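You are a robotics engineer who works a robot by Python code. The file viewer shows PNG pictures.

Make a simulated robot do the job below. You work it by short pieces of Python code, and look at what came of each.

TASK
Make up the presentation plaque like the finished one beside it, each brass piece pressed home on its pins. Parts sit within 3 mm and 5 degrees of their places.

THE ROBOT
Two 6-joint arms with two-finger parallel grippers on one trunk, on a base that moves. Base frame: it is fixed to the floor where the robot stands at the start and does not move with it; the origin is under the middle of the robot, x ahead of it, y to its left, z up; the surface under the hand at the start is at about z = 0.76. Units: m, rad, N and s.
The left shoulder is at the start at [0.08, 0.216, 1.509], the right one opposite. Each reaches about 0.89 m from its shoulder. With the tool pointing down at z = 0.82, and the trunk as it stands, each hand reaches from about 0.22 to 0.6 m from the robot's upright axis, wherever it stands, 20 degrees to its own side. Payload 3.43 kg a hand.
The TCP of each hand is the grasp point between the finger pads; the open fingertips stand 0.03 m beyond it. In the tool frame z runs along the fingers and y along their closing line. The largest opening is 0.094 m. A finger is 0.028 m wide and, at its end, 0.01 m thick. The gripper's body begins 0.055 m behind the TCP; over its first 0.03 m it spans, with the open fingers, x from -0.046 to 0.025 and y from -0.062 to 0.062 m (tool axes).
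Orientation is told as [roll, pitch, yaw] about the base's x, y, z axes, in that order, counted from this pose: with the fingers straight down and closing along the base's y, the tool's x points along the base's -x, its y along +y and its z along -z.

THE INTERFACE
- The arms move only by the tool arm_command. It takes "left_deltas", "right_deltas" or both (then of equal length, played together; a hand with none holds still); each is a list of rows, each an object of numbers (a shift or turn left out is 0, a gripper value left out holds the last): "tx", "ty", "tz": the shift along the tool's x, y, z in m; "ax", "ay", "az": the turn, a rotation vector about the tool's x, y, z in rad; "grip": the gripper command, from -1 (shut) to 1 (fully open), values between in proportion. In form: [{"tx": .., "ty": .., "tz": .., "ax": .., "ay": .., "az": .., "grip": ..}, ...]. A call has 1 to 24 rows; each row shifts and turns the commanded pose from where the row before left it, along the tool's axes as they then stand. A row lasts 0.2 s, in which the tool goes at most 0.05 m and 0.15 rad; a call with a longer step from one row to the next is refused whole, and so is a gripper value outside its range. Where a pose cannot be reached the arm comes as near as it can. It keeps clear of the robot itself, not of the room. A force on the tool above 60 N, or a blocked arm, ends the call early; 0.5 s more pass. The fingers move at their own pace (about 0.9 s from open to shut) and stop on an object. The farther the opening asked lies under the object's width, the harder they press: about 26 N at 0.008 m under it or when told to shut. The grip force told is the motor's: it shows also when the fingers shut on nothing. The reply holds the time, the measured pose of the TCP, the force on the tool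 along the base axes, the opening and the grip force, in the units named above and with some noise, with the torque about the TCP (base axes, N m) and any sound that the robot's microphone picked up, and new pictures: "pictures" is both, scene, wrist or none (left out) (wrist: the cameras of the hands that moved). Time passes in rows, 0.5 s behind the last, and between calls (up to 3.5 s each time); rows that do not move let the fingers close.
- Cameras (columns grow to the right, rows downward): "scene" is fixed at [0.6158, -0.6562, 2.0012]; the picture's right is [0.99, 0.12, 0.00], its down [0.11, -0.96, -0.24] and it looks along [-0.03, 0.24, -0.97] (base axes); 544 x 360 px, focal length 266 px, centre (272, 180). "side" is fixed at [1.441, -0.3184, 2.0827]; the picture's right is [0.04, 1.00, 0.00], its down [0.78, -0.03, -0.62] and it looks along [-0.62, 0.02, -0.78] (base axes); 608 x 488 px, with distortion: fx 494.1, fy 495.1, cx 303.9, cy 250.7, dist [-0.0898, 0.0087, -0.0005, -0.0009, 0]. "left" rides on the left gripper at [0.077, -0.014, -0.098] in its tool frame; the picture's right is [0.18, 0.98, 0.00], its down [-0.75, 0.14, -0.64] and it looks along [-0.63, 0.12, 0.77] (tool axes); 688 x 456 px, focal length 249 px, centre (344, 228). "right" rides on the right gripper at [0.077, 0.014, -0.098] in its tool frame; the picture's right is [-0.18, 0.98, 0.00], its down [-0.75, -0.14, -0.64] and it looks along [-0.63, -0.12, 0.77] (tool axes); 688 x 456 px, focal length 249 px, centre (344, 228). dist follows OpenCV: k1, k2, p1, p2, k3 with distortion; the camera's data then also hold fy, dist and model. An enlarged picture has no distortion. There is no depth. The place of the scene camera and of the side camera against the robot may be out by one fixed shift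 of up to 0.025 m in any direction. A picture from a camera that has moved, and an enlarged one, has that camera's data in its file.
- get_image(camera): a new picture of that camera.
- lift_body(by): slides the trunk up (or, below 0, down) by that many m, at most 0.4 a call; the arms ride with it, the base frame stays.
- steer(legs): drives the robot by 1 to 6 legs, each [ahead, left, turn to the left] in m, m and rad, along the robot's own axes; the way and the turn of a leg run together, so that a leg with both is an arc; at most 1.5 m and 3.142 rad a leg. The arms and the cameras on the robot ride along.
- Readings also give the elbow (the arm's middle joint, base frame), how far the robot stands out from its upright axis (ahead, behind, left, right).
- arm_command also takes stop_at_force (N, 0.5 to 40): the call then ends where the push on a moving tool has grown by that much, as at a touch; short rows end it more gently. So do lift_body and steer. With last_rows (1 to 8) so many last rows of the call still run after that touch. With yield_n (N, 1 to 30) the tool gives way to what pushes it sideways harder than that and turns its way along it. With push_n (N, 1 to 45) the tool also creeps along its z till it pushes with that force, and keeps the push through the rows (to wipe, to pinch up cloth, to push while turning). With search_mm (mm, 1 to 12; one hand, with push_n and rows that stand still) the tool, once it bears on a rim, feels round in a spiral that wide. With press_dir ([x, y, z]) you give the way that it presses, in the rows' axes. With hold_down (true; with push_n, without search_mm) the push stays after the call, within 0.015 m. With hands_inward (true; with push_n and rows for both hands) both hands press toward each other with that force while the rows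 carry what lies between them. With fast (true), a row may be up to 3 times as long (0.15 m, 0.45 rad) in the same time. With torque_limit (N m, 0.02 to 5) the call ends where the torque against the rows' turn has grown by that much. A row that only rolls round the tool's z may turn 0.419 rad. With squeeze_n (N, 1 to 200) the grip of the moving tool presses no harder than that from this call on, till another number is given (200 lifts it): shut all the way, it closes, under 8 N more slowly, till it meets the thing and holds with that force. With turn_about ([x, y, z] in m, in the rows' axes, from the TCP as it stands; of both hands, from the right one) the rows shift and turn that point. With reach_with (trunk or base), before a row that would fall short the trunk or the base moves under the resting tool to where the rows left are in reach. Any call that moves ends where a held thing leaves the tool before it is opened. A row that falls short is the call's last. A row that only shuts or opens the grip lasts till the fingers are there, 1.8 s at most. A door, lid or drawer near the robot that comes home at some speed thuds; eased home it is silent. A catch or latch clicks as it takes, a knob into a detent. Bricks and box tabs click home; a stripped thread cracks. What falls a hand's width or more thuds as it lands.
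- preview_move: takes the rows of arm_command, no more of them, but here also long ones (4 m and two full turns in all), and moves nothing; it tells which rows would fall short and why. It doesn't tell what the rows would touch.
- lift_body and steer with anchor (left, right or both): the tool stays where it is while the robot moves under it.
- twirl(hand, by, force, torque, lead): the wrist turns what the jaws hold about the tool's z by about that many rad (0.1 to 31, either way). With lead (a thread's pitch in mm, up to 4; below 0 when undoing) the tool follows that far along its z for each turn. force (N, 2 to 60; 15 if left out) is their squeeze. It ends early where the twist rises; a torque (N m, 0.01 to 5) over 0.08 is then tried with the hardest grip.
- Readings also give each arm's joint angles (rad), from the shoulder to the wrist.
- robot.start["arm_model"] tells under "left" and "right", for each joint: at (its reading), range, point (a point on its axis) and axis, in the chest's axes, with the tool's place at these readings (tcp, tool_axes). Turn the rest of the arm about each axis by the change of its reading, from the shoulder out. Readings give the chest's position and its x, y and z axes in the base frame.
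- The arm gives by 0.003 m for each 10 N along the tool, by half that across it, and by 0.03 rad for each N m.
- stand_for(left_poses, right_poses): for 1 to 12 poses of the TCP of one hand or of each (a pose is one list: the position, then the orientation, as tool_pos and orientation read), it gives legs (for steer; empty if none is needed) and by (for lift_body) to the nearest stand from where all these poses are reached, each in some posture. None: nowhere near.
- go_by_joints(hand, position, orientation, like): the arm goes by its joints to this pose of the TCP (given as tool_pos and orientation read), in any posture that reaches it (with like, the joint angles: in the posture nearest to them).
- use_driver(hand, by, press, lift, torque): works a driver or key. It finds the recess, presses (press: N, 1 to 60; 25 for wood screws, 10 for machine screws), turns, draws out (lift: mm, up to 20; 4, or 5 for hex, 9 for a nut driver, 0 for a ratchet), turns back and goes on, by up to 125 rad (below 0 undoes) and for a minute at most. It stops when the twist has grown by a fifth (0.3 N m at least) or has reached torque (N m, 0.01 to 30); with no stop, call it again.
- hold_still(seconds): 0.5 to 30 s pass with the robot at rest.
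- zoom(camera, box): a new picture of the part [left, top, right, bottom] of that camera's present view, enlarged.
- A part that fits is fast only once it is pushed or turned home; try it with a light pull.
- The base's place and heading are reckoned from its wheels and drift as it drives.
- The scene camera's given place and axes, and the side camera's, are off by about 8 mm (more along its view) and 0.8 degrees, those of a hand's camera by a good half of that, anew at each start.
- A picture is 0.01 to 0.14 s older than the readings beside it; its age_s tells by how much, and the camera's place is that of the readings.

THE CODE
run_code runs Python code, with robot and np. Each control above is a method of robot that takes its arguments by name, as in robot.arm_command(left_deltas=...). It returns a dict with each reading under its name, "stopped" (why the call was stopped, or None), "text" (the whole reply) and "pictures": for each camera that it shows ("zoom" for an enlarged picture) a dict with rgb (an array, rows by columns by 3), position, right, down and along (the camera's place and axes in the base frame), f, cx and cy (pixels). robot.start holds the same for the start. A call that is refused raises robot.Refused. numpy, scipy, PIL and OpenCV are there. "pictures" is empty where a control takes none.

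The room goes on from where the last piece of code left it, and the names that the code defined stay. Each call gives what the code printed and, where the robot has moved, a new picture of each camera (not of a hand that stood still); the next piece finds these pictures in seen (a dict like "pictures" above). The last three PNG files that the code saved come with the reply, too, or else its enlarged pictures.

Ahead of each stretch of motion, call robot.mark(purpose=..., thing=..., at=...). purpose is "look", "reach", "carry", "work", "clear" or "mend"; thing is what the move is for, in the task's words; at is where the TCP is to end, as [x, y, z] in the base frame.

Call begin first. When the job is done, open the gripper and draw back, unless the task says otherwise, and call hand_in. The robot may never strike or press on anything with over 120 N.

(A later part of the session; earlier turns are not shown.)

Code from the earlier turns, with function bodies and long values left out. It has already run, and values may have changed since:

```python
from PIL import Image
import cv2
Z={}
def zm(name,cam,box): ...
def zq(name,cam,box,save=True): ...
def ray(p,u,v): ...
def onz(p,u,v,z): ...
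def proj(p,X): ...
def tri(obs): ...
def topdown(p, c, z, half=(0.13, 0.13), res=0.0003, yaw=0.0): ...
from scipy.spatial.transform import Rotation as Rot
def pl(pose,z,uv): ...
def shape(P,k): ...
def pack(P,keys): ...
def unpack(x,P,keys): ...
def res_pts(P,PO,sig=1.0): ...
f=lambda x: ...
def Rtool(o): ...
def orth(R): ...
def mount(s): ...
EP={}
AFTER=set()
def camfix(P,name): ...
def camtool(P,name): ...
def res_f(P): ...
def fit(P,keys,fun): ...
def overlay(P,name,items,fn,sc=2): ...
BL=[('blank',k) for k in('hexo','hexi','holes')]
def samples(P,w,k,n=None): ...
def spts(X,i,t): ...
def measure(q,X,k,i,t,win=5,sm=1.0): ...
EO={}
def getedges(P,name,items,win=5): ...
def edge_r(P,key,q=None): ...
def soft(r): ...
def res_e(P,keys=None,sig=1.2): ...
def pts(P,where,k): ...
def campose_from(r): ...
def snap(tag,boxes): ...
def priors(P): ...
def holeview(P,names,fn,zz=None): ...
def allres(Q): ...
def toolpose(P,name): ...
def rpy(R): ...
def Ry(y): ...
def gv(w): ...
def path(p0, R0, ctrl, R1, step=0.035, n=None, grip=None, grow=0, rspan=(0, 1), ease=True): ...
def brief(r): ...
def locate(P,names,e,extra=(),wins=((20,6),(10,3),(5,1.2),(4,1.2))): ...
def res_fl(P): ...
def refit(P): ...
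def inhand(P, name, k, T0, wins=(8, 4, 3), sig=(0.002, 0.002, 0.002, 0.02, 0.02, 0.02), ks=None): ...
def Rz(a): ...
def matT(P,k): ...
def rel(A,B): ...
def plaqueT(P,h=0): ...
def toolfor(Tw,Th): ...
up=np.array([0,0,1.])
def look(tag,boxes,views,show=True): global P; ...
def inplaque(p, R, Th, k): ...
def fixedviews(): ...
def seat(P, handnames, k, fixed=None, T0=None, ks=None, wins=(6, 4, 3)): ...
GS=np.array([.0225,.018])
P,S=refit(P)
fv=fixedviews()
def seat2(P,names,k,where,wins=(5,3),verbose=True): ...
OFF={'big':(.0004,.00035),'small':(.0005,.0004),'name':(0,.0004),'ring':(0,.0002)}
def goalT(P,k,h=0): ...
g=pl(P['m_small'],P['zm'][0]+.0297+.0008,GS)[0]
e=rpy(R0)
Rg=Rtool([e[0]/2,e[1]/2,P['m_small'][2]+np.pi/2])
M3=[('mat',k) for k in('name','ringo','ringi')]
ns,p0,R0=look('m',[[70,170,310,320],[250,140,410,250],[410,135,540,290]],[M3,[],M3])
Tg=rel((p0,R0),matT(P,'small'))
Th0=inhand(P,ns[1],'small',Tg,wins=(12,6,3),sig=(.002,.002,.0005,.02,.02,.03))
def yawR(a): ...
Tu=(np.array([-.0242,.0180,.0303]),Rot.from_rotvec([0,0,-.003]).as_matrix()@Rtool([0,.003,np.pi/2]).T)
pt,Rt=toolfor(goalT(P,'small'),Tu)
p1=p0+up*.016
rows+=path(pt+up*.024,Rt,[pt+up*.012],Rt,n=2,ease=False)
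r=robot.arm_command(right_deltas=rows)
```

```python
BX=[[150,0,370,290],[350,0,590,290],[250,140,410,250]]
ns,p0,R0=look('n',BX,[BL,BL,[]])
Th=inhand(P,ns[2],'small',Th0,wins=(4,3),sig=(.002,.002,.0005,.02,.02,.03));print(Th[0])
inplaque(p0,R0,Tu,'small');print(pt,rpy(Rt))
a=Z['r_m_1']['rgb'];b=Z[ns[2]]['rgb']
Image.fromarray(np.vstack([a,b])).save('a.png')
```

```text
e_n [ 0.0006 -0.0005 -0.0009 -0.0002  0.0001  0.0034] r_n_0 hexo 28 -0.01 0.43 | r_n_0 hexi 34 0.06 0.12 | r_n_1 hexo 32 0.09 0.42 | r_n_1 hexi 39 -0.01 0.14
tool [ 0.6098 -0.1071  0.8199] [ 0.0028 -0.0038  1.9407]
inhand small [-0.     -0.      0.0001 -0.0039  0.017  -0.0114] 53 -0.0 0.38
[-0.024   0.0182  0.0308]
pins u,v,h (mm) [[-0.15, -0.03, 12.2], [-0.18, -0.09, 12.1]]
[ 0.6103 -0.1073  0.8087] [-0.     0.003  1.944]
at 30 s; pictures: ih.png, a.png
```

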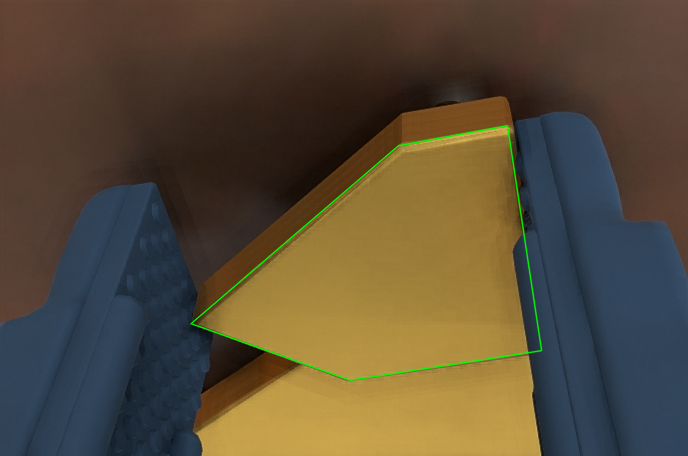

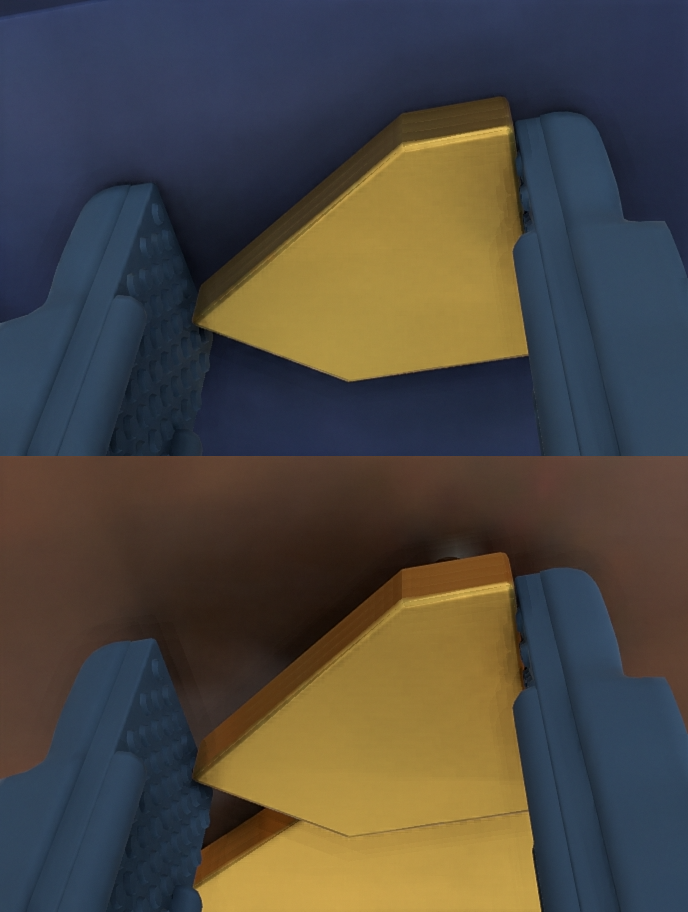

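```python
def aim(R0,Tu,k,h,frac=.5):
    # tool pose that puts the middle of the piece's pins over their holes, with part of the tilt error taken out
    pt,Rt=toolfor(goalT(P,k,h),Tu)
    idx={'name':[0,1],'ring':[2,3],'big':[4,5],'small':[6,7]}[k]
    c=Tu[1]@pl([0,0,0],0,shape(P,'holes')[idx]).mean(0)+Tu[0]
    R=R0@Rot.from_rotvec(frac*Rot.from_matrix(R0.T@Rt).as_rotvec()).as_matrix()
    return pt+Rt@c-R@c,R
pa,Ra=aim(R0,Tu,'small',.009)
rows=path(p0,R0,[pa],Ra,n=1,ease=False)+path(pa,Ra,[pa-up*.010],Ra,n=3,ease=False)
r=robot.arm_command(right_deltas=rows,stop_at_force=7);brief(r)
ns,p0,R0=look('o',BX,[BL,BL,[]])
inplaque(p0,R0,Tu,'small')
Image.fromarray(np.vstack([a,Z[ns[2]]['rgb']])).save('a.png')
```

```text
{'t': 31.3, 'stopped': "stopped in row 4 (right hand): the force on the tool changed by as much as was asked; the commanded pose now lies on the row's line, as far along as the tool got", 'right_tool_pos': [0.6086, -0.1068, 0.8149], 'right_orientation': [0.0, 0.002, 1.939], 'right_ft_force': [-1.1, 0.4, -3.4], 'right_moment': [0.03, 0.02, -0.03], 'right_gripper_width': 0.0482, 'right_grasp_force': 25.6, 'right_joint angles': [0.255, 0.293, 0.0, 1.229, 0.0, -1.522, -2.199], 'chest position': [0.0904, 0.2255, 1.4088]}
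  > right joints allow a turn about the tool's z of: [5.061, -0.698]
  > stopped in row 4 (right hand): the force on the tool changed by as much as was asked; the commanded pose now lies on the row's line, as far along as the tool got
e_o [0.0007 0.0017 0.0001 0.0012 0.0013 0.0027] r_o_0 hexo 24 -0.03 0.17 | r_o_0 hexi 30 0.07 0.15 | r_o_1 hexo 29 0.14 0.21 | r_o_1 hexi 36 -0.02 0.18
tool [ 0.6102 -0.1071  0.8138] [0.0014 0.0014 1.9468]
pins u,v,h (mm) [[0.18, 0.31, 5.97], [0.21, 0.37, 5.96]]
at 31 s; pictures: scene, right, side, a.png
```

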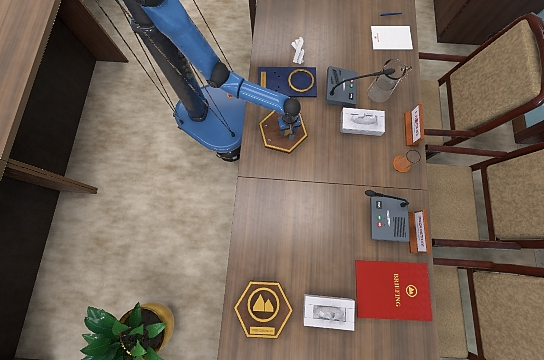

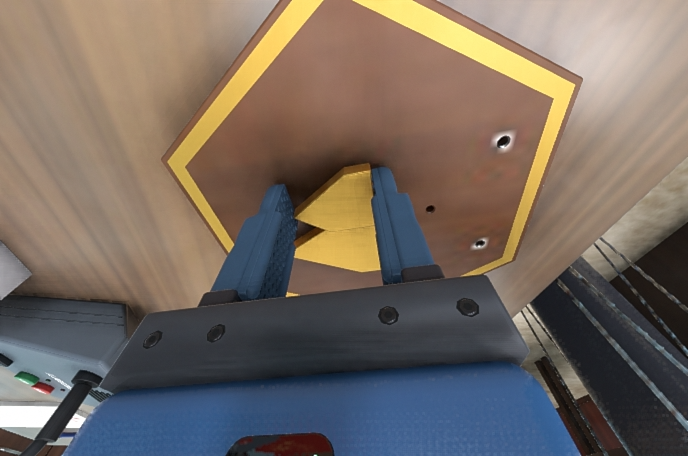

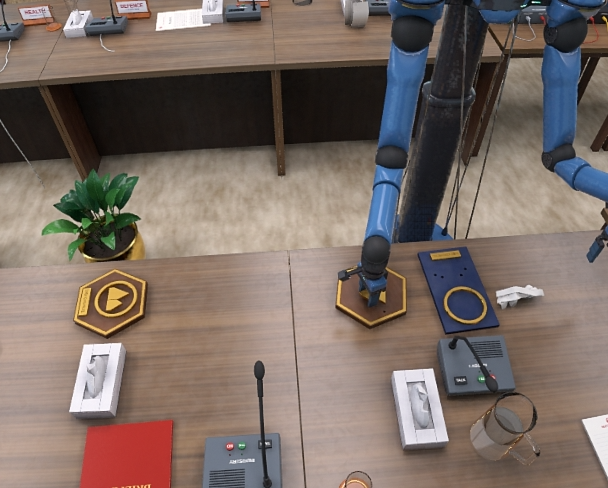

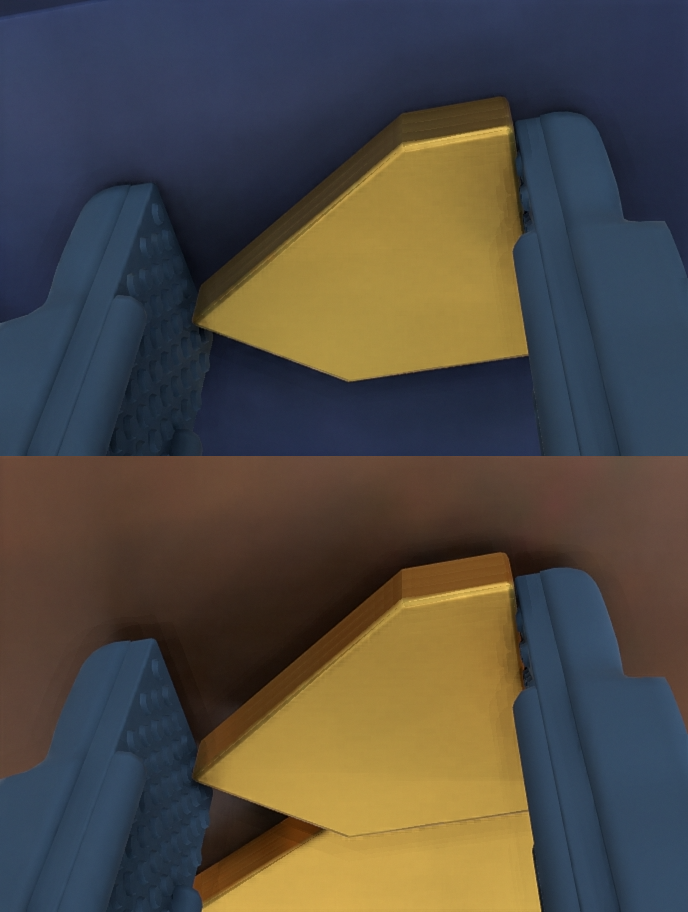

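```python
robot.mark(purpose='work',thing='small brass peak',at=[float(x) for x in pt])
r=robot.arm_command(right_deltas=[{'tz':0.0}]*8,push_n=24);brief(r)
ns,p0,R0=look('p',BX,[BL,BL,[]])
inplaque(p0,R0,Tu,'small')
Image.fromarray(np.vstack([a,Z[ns[2]]['rgb']])).save('a.png')
fv=fixedviews();seat2(P,fv+ns,'small','blank')
```

```text
{'t': 33.1, 'stopped': None, 'right_tool_pos': [0.6089, -0.109, 0.8109], 'right_orientation': [-0.002, 0.006, 1.939], 'right_ft_force': [-8.1, 0.3, 23.4], 'right_moment': [0.04, 0.29, -0.02], 'right_gripper_width': 0.0482, 'right_grasp_force': 25.4, 'right_joint angles': [0.255, 0.305, 0.0, 1.189, -0.002, -1.494, -2.199], 'chest position': [0.0864, 0.2288, 1.4092]}
  > right joints allow a turn about the tool's z of: [5.061, -0.698]
  > heard: snap
e_p [ 0.0013 -0.0001 -0.0002 -0.0003  0.0002  0.0023] r_p_0 hexo 24 0.02 0.15 | r_p_0 hexi 29 0.07 0.13 | r_p_1 hexo 28 0.13 0.14 | r_p_1 hexi 33 0.02 0.14
tool [ 0.6102 -0.1069  0.8087] [-0.0007  0.0059  1.9468]
pins u,v,h (mm) [[0.15, 0.39, 0.88], [0.18, 0.45, 0.93]]
blank small pins u,v,h [[-0.83, 0.12, -0.06], [-0.48, 0.77, -0.11]] deg [0.48 0.66 1.85] [11, 14, 36, 36, 35]
at 33 s; pictures: scene, right, side, a.png
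```

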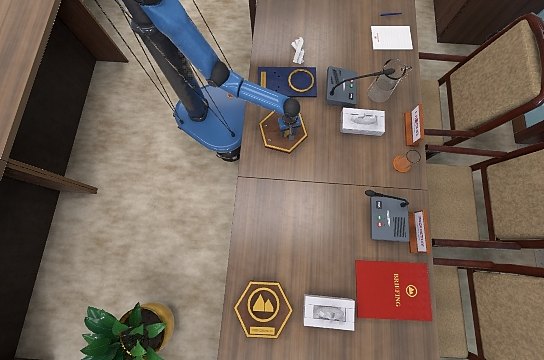

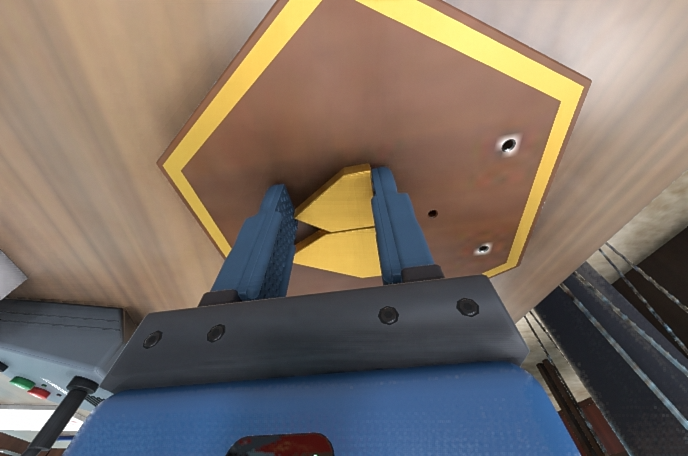

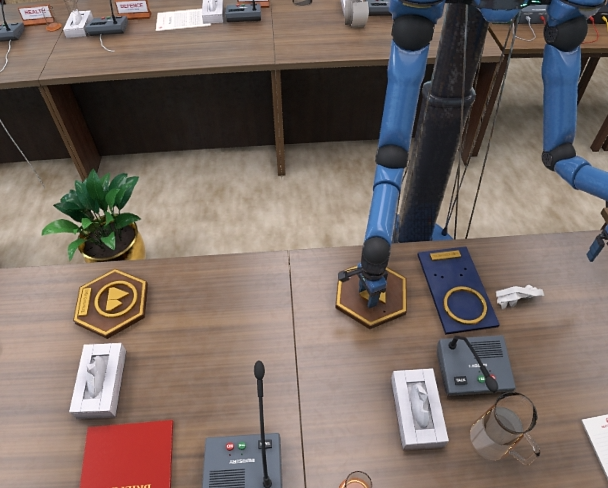

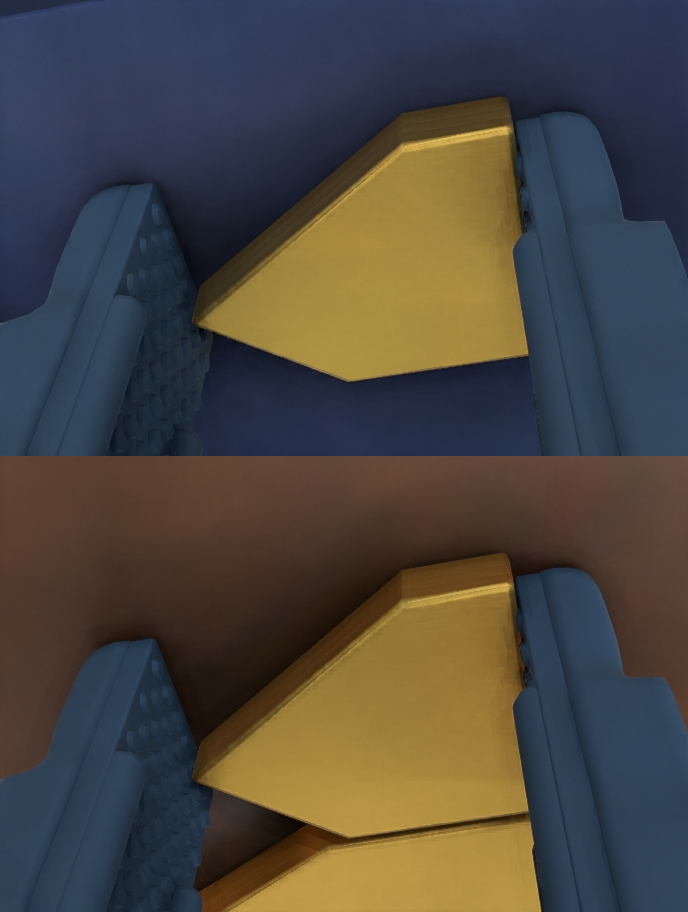

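```python
r=robot.arm_command(right_deltas=[{'tz':0.0}]*3,push_n=1);brief(r)
z0=r['right_tool_pos'][2]
r=robot.arm_command(right_deltas=[{'tz':-0.0015},{'tz':0.0},{'tz':0.0}]);brief(r)
ns,p0,R0=look('q',BX,[BL,BL,[]])
inplaque(p0,R0,Tu,'small')
if r['right_ft_force'][2]<-2.5 and abs(p0[2]-pt[2])<.0007:
    GR=np.array([0,P['ring'][0]-.060])
    g=pl(P['m_ring'],P['zm'][0]+.0297+.0006,GR)[0];pre=g+up*.022;yaw=P['m_ring'][2]+np.pi/2
    robot.mark(purpose='clear',thing='small brass peak',at=[float(x) for x in p0+up*.015])
    r=robot.arm_command(right_deltas=[{'grip':gv(.058)}]);brief(r)
    p1=p0+up*.001
    rows=path(p1,R0,[p1+up*.016],R0,n=1,ease=False);p1=p1+up*.016
    rows+=path(p1,R0,[p1+up*.03,pre+up*.03,pre],Ry(yaw),step=.04,grip=gv(.026),grow=2)
    print(len(rows),robot.preview_move(right_deltas=rows)['text'])
    robot.mark(purpose='reach',thing='brass ring',at=[float(x) for x in g])
    r=robot.arm_command(right_deltas=rows);brief(r);print(pre,yaw)
```

```text
{'t': 33.9, 'stopped': None, 'right_tool_pos': [0.6089, -0.109, 0.8109], 'right_orientation': [-0.002, 0.006, 1.939], 'right_ft_force': [-1.9, 2.6, 0.4], 'right_moment': [-0.08, 0.07, -0.03], 'right_gripper_width': 0.0482, 'right_grasp_force': 25.7, 'right_joint angles': [0.255, 0.295, 0.0, 1.211, -0.003, -1.503, -2.197], 'chest position': [0.0894, 0.2263, 1.4074]}
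  > right joints allow a turn about the tool's z of: [5.061, -0.698]
{'t': 34.6, 'stopped': None, 'right_tool_pos': [0.6089, -0.109, 0.8109], 'right_orientation': [-0.002, 0.004, 1.939], 'right_ft_force': [-0.4, 2.0, -4.6], 'right_moment': [-0.07, 0.0, -0.03], 'right_gripper_width': 0.0482, 'right_grasp_force': 26.0, 'right_joint angles': [0.255, 0.293, 0.0, 1.215, -0.002, -1.504, -2.199], 'chest position': [0.0912, 0.2265, 1.4092]}
  > right joints allow a turn about the tool's z of: [5.061, -0.698]
e_q [ 0.0013 -0.0001 -0.0002 -0.0002  0.0004  0.0023] r_q_0 hexo 24 0.02 0.14 | r_q_0 hexi 29 0.10 0.11 | r_q_1 hexo 28 0.11 0.13 | r_q_1 hexi 33 0.03 0.14
tool [ 0.6101 -0.107   0.8088] [-0.0013  0.0047  1.9473]
pins u,v,h (mm) [[0.15, 0.35, 0.92], [0.18, 0.41, 0.94]]
{'t': 36.2, 'stopped': None, 'right_tool_pos': [0.6099, -0.1081, 0.8092], 'right_orientation': [-0.002, 0.004, 1.939], 'right_ft_force': [-0.3, 0.2, 0.0], 'right_moment': [-0.01, 0.03, -0.03], 'right_gripper_width': 0.0582, 'right_grasp_force': 0.0, 'right_joint angles': [0.255, 0.297, 0.0, 1.208, -0.002, -1.501, -2.199], 'chest position': [0.0909, 0.2267, 1.4093]}
  > right joints allow a turn about the tool's z of: [5.061, -0.698]
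11 every row is in reach
{'t': 38.9, 'stopped': None, 'right_tool_pos': [0.5874, 0.185, 0.8267], 'right_orientation': [-0.003, 0.001, 1.675], 'right_ft_force': [0.0, -0.1, 0.1], 'right_moment': [-0.01, -0.03, 0.03], 'right_gripper_width': 0.0261, 'right_grasp_force': 0.1, 'right_joint angles': [-0.4, 0.281, 0.0, 1.285, -0.002, -1.562, -1.281], 'chest position': [0.0895, 0.2265, 1.4081]}
  > right joints allow a turn about the tool's z of: [4.189, -1.571]
[0.5875 0.1838 0.8247] 1.6787945512242033
at 39 s; pictures: scene, right, side, 139_zoom.png, 140_zoom.png, 141_zoom.png
```

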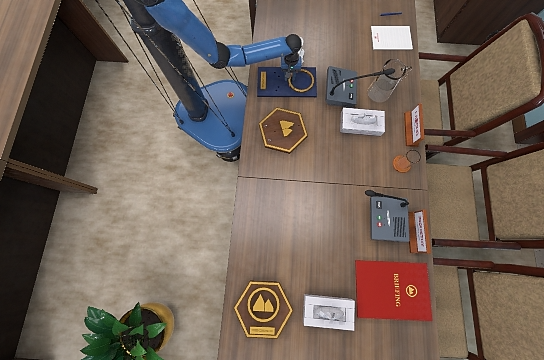

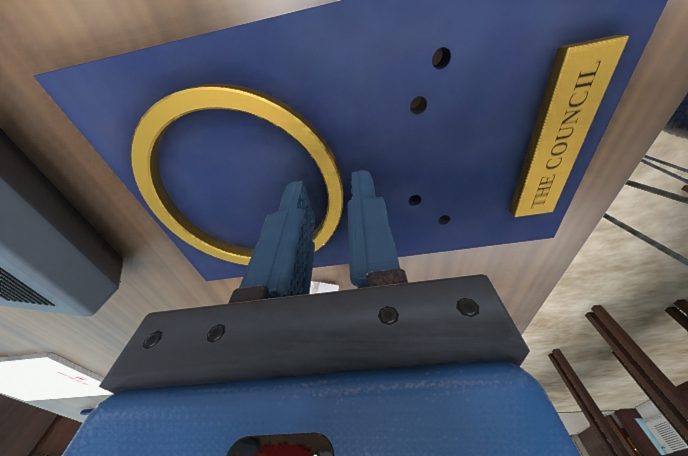

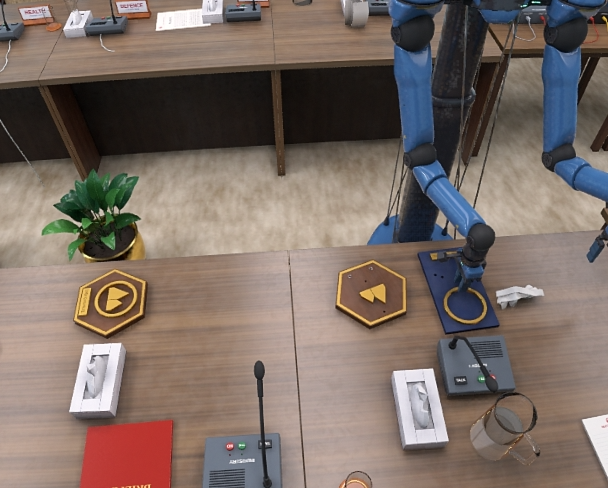

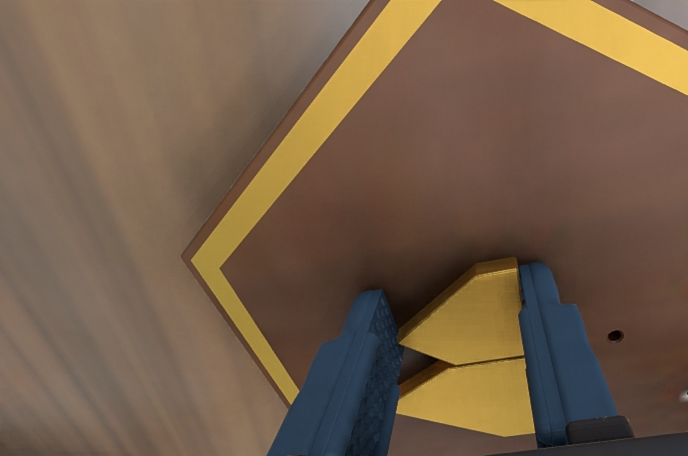

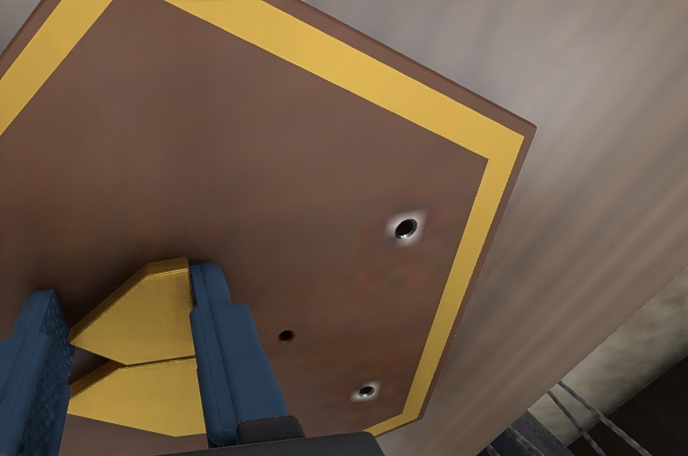

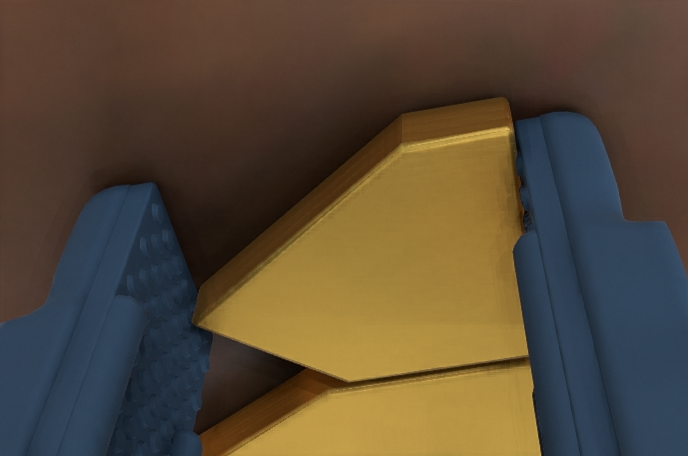

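```python
RG=[('mat','ringo'),('mat','ringi')]
ns,p0,R0=look('r',[[115,70,365,280],[490,25,650,230],[390,35,470,235]],[RG,[('mat','name')],[]])
print(g,'tip above mat',p0[2]-P['fing'][2]-P['zm'][0])
fv=fixedviews();seat2(P,fv,'small','blank',wins=(3,2));seat2(P,fv,'big','blank',wins=(3,2))
# mat direction from its long edges and from the emptied holes
q=camfix(P,ns[2]);zz=P['zm'][0]
im=q['rgb'].astype(int);m=((im[...,2]-im[...,0])<12)&(im.sum(2)<260)
n_,lab,st,ce=cv2.connectedComponentsWithStats(m.astype(np.uint8))
H=[onz(q,*c,zz) for c,s_ in zip(ce[1:],st[1:]) if 100<s_[4]<2500]
print(np.array(H));print(pl(P['m_small'],zz,shape(P,'holes')[6:8]),pl(P['m_big'],zz,shape(P,'holes')[4:6]))
q=camfix(P,'sc_mat6');A=[onz(q,u,v,zz) for u,v in((95,89),(442,92))];d=A[1]-A[0];print('mat edge',np.arctan2(d[1],d[0]))
overlay(P,ns[0],RG,'a.png',1)
```

```text
e_r [ 0.0006 -0.0004  0.0004 -0.0016  0.0006 -0.0002] r_r_0 ringo 61 0.05 0.89 | r_r_0 ringi 61 -0.11 1.18 | r_r_1 name 36 0.19 0.34
tool [0.5871 0.184  0.8253] [-0.0013  0.0036  1.6792]
[0.5875 0.1838 0.8027] tip above mat 0.02316557301547917
blank small pins u,v,h [[0.57, 0.49, 0.76], [0.63, 0.59, 1.19]] deg [-1.67 -0.8   0.3 ] [45, 45]
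blank big pins u,v,h [[0.84, 0.67, 0.8], [0.83, 0.67, 1.26]] deg [-1.25  0.05  0.01] [45, 45]
[[0.5277 0.1215 0.7724]
 [0.4539 0.1395 0.7724]
 [0.4515 0.1482 0.7724]
 [0.5361 0.1427 0.7724]
 [0.4497 0.1553 0.7724]
 [0.6002 0.1933 0.7724]
 [0.4484 0.1653 0.7724]
 [0.4474 0.174  0.7724]
 [0.4462 0.1849 0.7724]
 [0.4449 0.1965 0.7724]
 [0.4442 0.2045 0.7724]
 [0.5311 0.2034 0.7724]
 [0.4438 0.2139 0.7724]
 [0.5074 0.2234 0.7724]]
[[0.5362 0.143  0.7724]
 [0.5275 0.1219 0.7724]] [[0.5073 0.2251 0.7724]
 [0.5317 0.2056 0.7724]]
mat edge 0.10498475322305544
at 39 s; pictures: a.png
```

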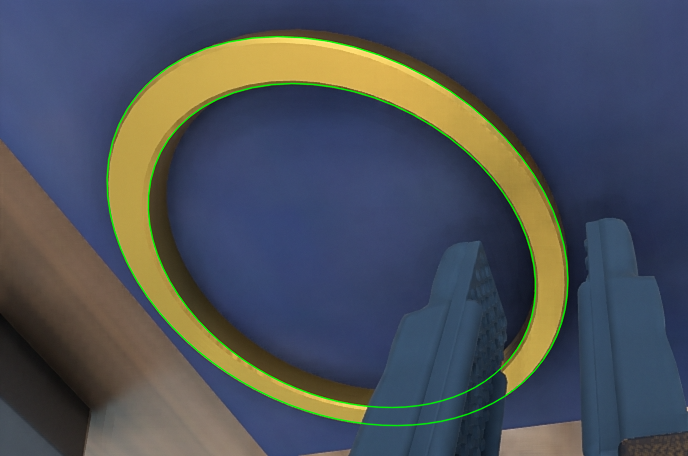

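```python
g=pl(P['m_ring'],P['zm'][0]+.0297+.0004,GR)[0]
e=rpy(R0)
Rg=Rtool([e[0]/2,e[1]/2,P['m_ring'][2]+np.pi/2-.001])
rows=path(p0,R0,[g],Rg,n=3)
r=robot.arm_command(right_deltas=rows,stop_at_force=5);brief(r)
RB=[[70,75,365,310],[70,85,220,230],[230,100,400,290]]
ns,p0,R0=look('s',RB+[[505,25,688,250]],[RG,RG,RG,[('mat','name')]])
Tg=rel((p0,R0),matT(P,'ring'));print(g,Tg,'ring centre in tool',Tg[0]+Tg[1]@[P['ring'][0],0,0])
```

```text
{'t': 40.1, 'stopped': None, 'right_tool_pos': [0.5891, 0.1833, 0.8041], 'right_orientation': [-0.003, -0.001, 1.677], 'right_ft_force': [-0.9, -0.4, 0.4], 'right_moment': [0.0, 0.01, -0.01], 'right_gripper_width': 0.0261, 'right_grasp_force': 0.1, 'right_joint angles': [-0.396, 0.295, 0.0, 1.192, 0.0, -1.485, -1.285], 'chest position': [0.0894, 0.2263, 1.4081]}
  > right joints allow a turn about the tool's z of: [4.189, -1.571]
e_s [ 0.0005 -0.0008  0.0004 -0.0018  0.0005  0.0014] r_s_0 ringo 57 -0.01 0.75 | r_s_0 ringi 59 -0.10 1.16 | r_s_1 ringo 23 0.02 0.91 | r_s_1 ringi 20 -0.10 1.32 | r_s_2 ringo 26 0.24 0.82 | r_s_2 ringi 37 -0.12 1.40 | r_s_3 name 36 0.07 0.41
tool [0.5879 0.1832 0.8025] [0.0002 0.0024 1.6808]
[0.5875 0.1838 0.8025] (array([-0.0006, -0.0401,  0.03  ]), array([[ 0.002 , -1.    ,  0.0024],
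       [-1.    , -0.002 ,  0.0002],
       [-0.0002, -0.0024, -1.    ]])) ring centre in tool [-0.0006 -0.0597  0.03  ]
at 40 s; pictures: scene, right, side, 153_zoom.png, 154_zoom.png, 155_zoom.png
```

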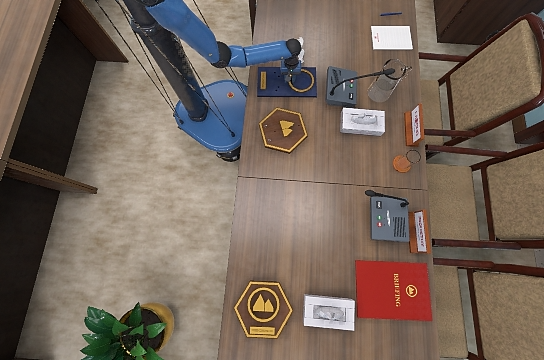

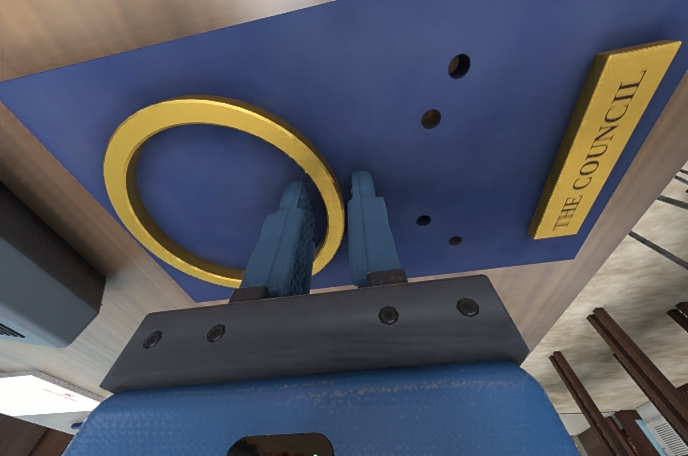

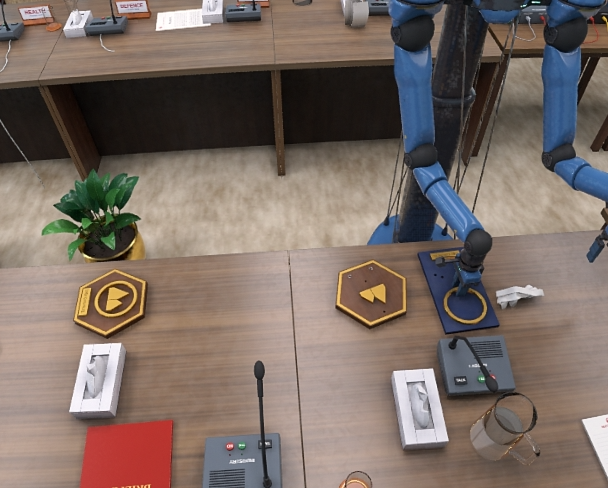

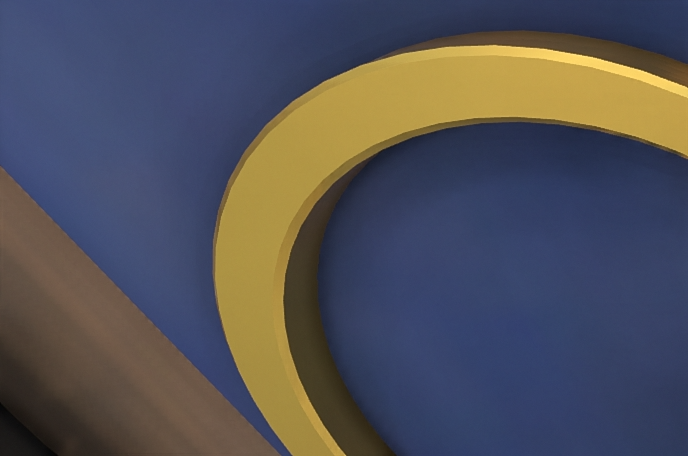

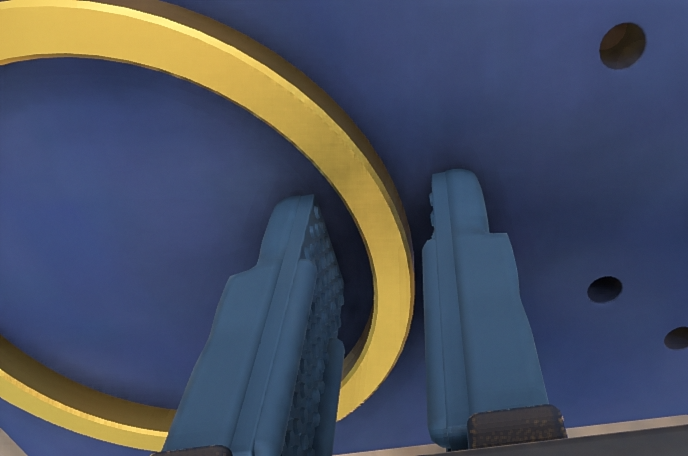

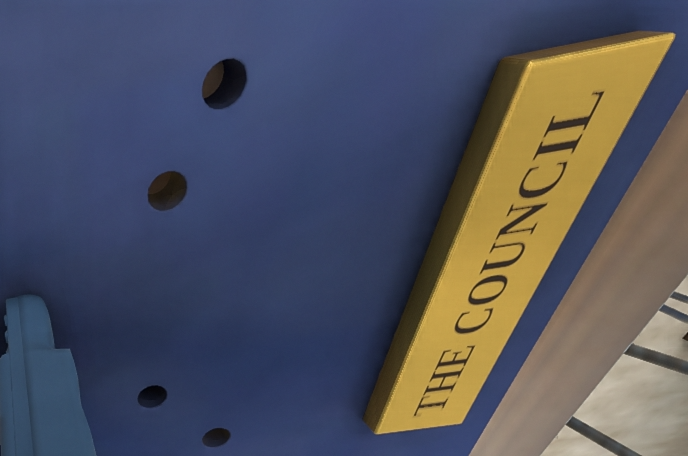

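```python
r=robot.arm_command(right_deltas=[{'grip':-1}]);brief(r)
NM=[('mat','name')]
ns,p0,R0=look('t',RB+[[505,25,688,250]],[[],[],[],NM])
RK=['ringo','ringi']
Th0=inhand(P,ns[0],'ring',Tg,wins=(8,4,3),sig=(.002,.002,.0005,.02,.02,1e-4),ks=RK);print(Th0,'centre',Th0[0]+Th0[1]@[P['ring'][0],0,0])
robot.mark(purpose='carry',thing='brass ring',at=[float(x) for x in pl(P['blank'],.8087,GR)[0]])
r=robot.arm_command(right_deltas=path(p0,R0,[p0+up*.025],R0,n=4));brief(r)
ns,p0,R0=look('u',RB+[[480,25,660,240]],[[],[],[],NM])
Th=inhand(P,ns[0],'ring',Th0,wins=(20,10,4,3),sig=(.003,.003,.01,.1,.1,1e-4),ks=RK);print(Th,'centre',Th[0]+Th[1]@[P['ring'][0],0,0])
zq('l_u','left',[0,50,115,165]);zq('sd_u','side',[435,270,505,335])
```

```text
{'t': 40.9, 'stopped': None, 'right_tool_pos': [0.5888, 0.1833, 0.8042], 'right_orientation': [-0.001, -0.001, 1.677], 'right_ft_force': [-1.0, 0.1, 1.3], 'right_moment': [0.0, 0.05, 0.06], 'right_gripper_width': 0.0117, 'right_grasp_force': 25.5, 'right_joint angles': [-0.396, 0.295, 0.0, 1.19, 0.0, -1.485, -1.286], 'chest position': [0.089, 0.2263, 1.4081]}
  > right joints allow a turn about the tool's z of: [4.189, -1.571]
e_t [ 0.0007 -0.0011  0.0003 -0.0007  0.0005  0.0003] r_t_3 name 36 0.23 0.27
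tool [0.5879 0.183  0.8025] [0.0009 0.0014 1.681 ]
inhand ring [-0.     -0.0005  0.0005  0.0057 -0.0039  0.    ] 99 -0.26 0.68
(array([-0.0007, -0.0406,  0.0306]), array([[ 0.002 , -1.    ,  0.0063],
       [-1.    , -0.002 ,  0.006 ],
       [-0.006 , -0.0063, -1.    ]])) centre [-0.0006 -0.0602  0.0305]
{'t': 42.2, 'stopped': None, 'right_tool_pos': [0.5876, 0.1837, 0.8282], 'right_orientation': [0.005, 0.001, 1.678], 'right_ft_force': [0.4, 0.5, -2.7], 'right_moment': [0.01, 0.16, 0.04], 'right_gripper_width': 0.0117, 'right_grasp_force': 25.1, 'right_joint angles': [-0.394, 0.286, 0.0, 1.281, 0.002, -1.573, -1.286], 'chest position': [0.09, 0.2262, 1.4081]}
  > right joints allow a turn about the tool's z of: [4.189, -1.571]
e_u [-0.0005 -0.0007 -0.0004 -0.0013  0.0006  0.0002] r_u_3 name 36 0.04 0.34
tool [0.5886 0.1826 0.8263] [0.0073 0.0007 1.6794]
inhand ring [ 0.0001 -0.0003  0.0009 -0.0061 -0.0009  0.    ] 98 -0.22 0.73
(array([-0.0006, -0.0409,  0.0314]), array([[ 0.002 , -1.    ,  0.0072],
       [-1.    , -0.002 , -0.0001],
       [ 0.0001, -0.0072, -1.    ]])) centre [-0.0005 -0.0605  0.0314]
at 42 s; pictures: scene, right, side, ih.png, l_u.png, sd_u.png
```

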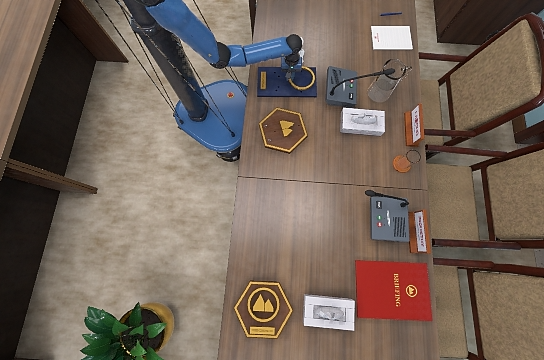

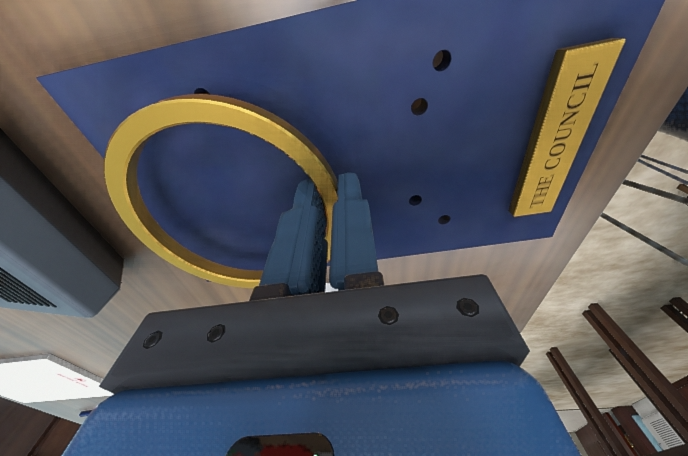

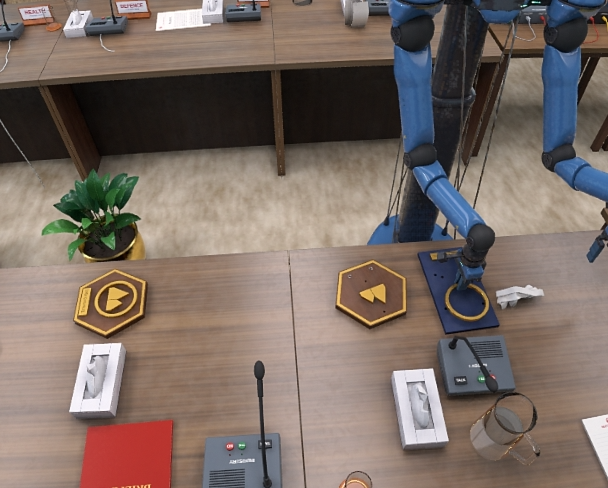

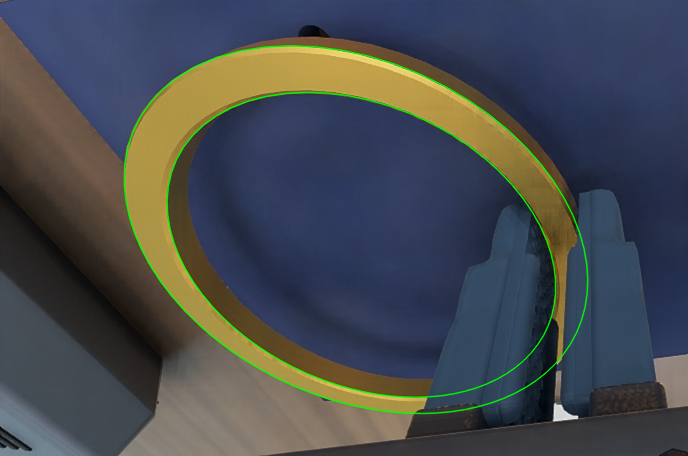

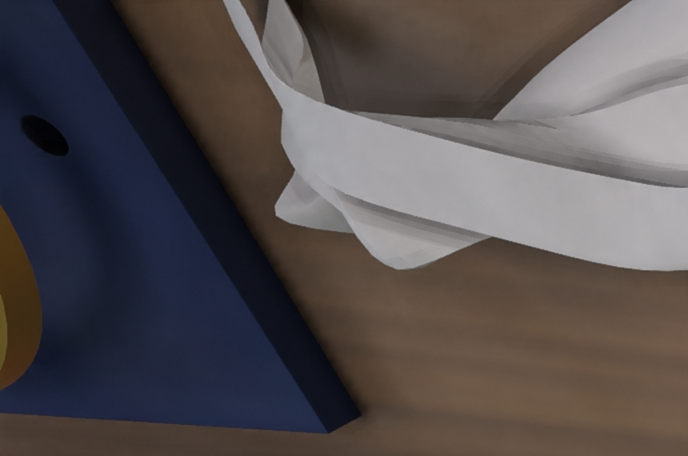

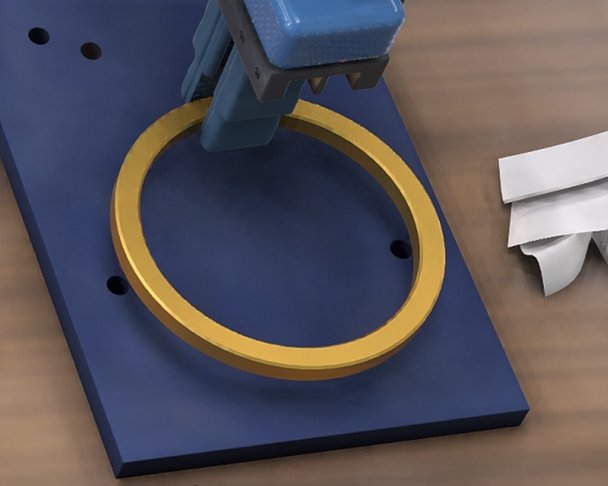

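```python
zq('sc_u','scene',[270,55,330,105])
cr=pl(P['m_ring'],0,[0,P['ring'][0]])[0]
ims=[]
for n in('sd_u','sc_u'):
    ims.append(topdown(camfix(P,n),cr,P['zm'][0]-.0003,half=(.075,.075),res=.00025,yaw=P['m_ring'][2]))
Image.fromarray(np.clip(np.hstack(ims)*1.6,0,255).astype(np.uint8)).save('a.png')
zq('r_u_p','right',[150,70,265,146],True)
```

```text
at 42 s; pictures: sc_u.png, a.png, r_u_p.png
```

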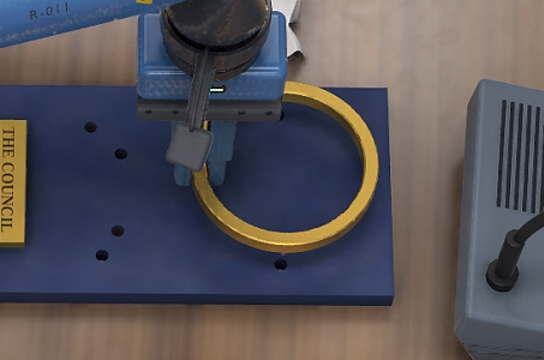

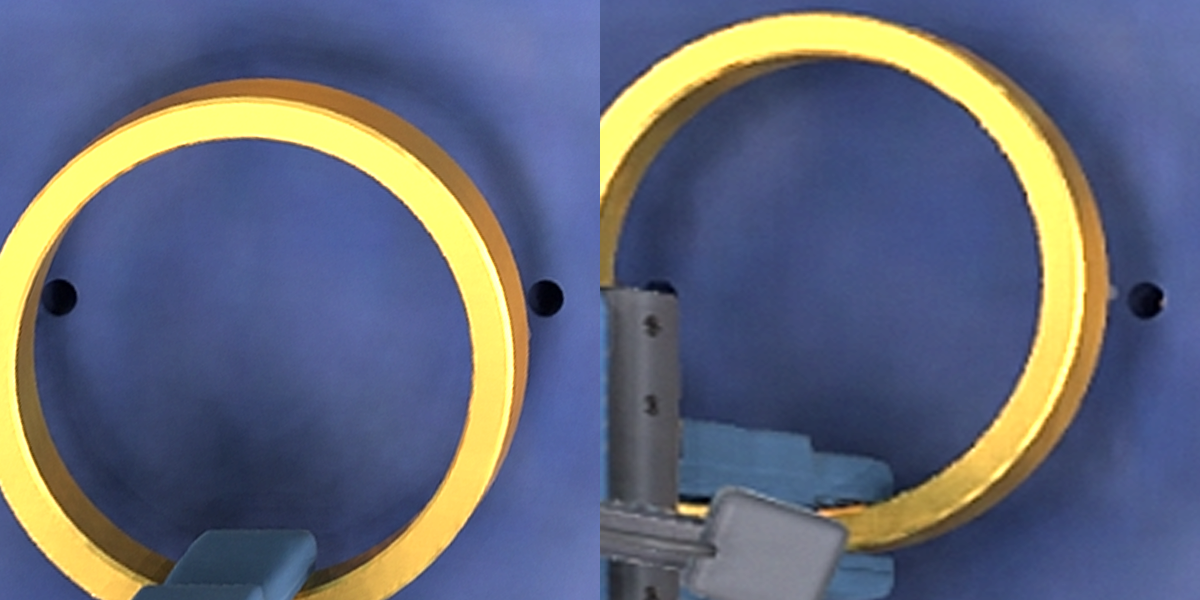

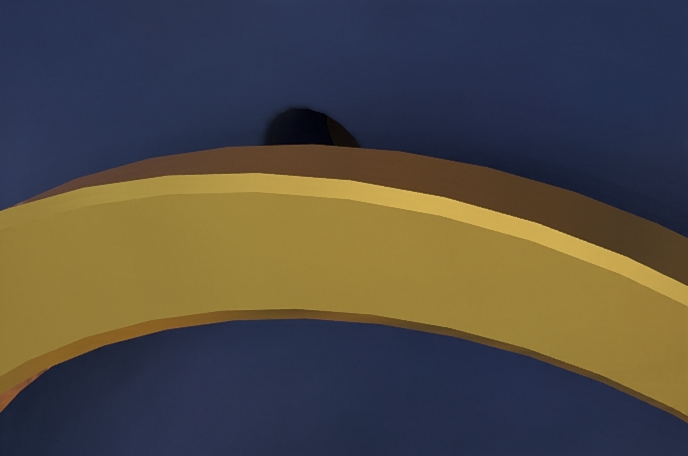

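```python
zq('sc_u2','scene',[290,80,320,100]);zq('r_u_q','right',[140,195,210,241]);EP['r_u_q']='e_u';AFTER.add('r_u_q')
def ringW(p,R,T): return p+R@T[0],R@T[1]
Tw=ringW(p0,R0,Th)
outs=[]
for n in('sc_u2','r_u_q','sd_u'):
    q=camfix(P,n);im=q['rgb'].copy()
    for sg in(-1,1):
        for L in(0,.004,.008):
            a_=np.linspace(0,2*np.pi,30)
            X=np.stack([P['ring'][0]+.0018*np.cos(a_),sg*.061+.0018*np.sin(a_),np.full(30,-L)],1)@Tw[1].T+Tw[0]
            cv2.polylines(im,[(proj(q,X)*16).astype(np.int32)],True,(0,255,0),1,cv2.LINE_AA,4)
    outs.append(np.hstack([q['rgb'],im]))
W=max(o.shape[1] for o in outs)
Image.fromarray(np.vstack([np.pad(o,((0,0),(0,W-o.shape[1]),(0,0))) for o in outs])).save('a.png')
```

```text
at 42 s; pictures: sc_u2.png, r_u_q.png, a.png
```

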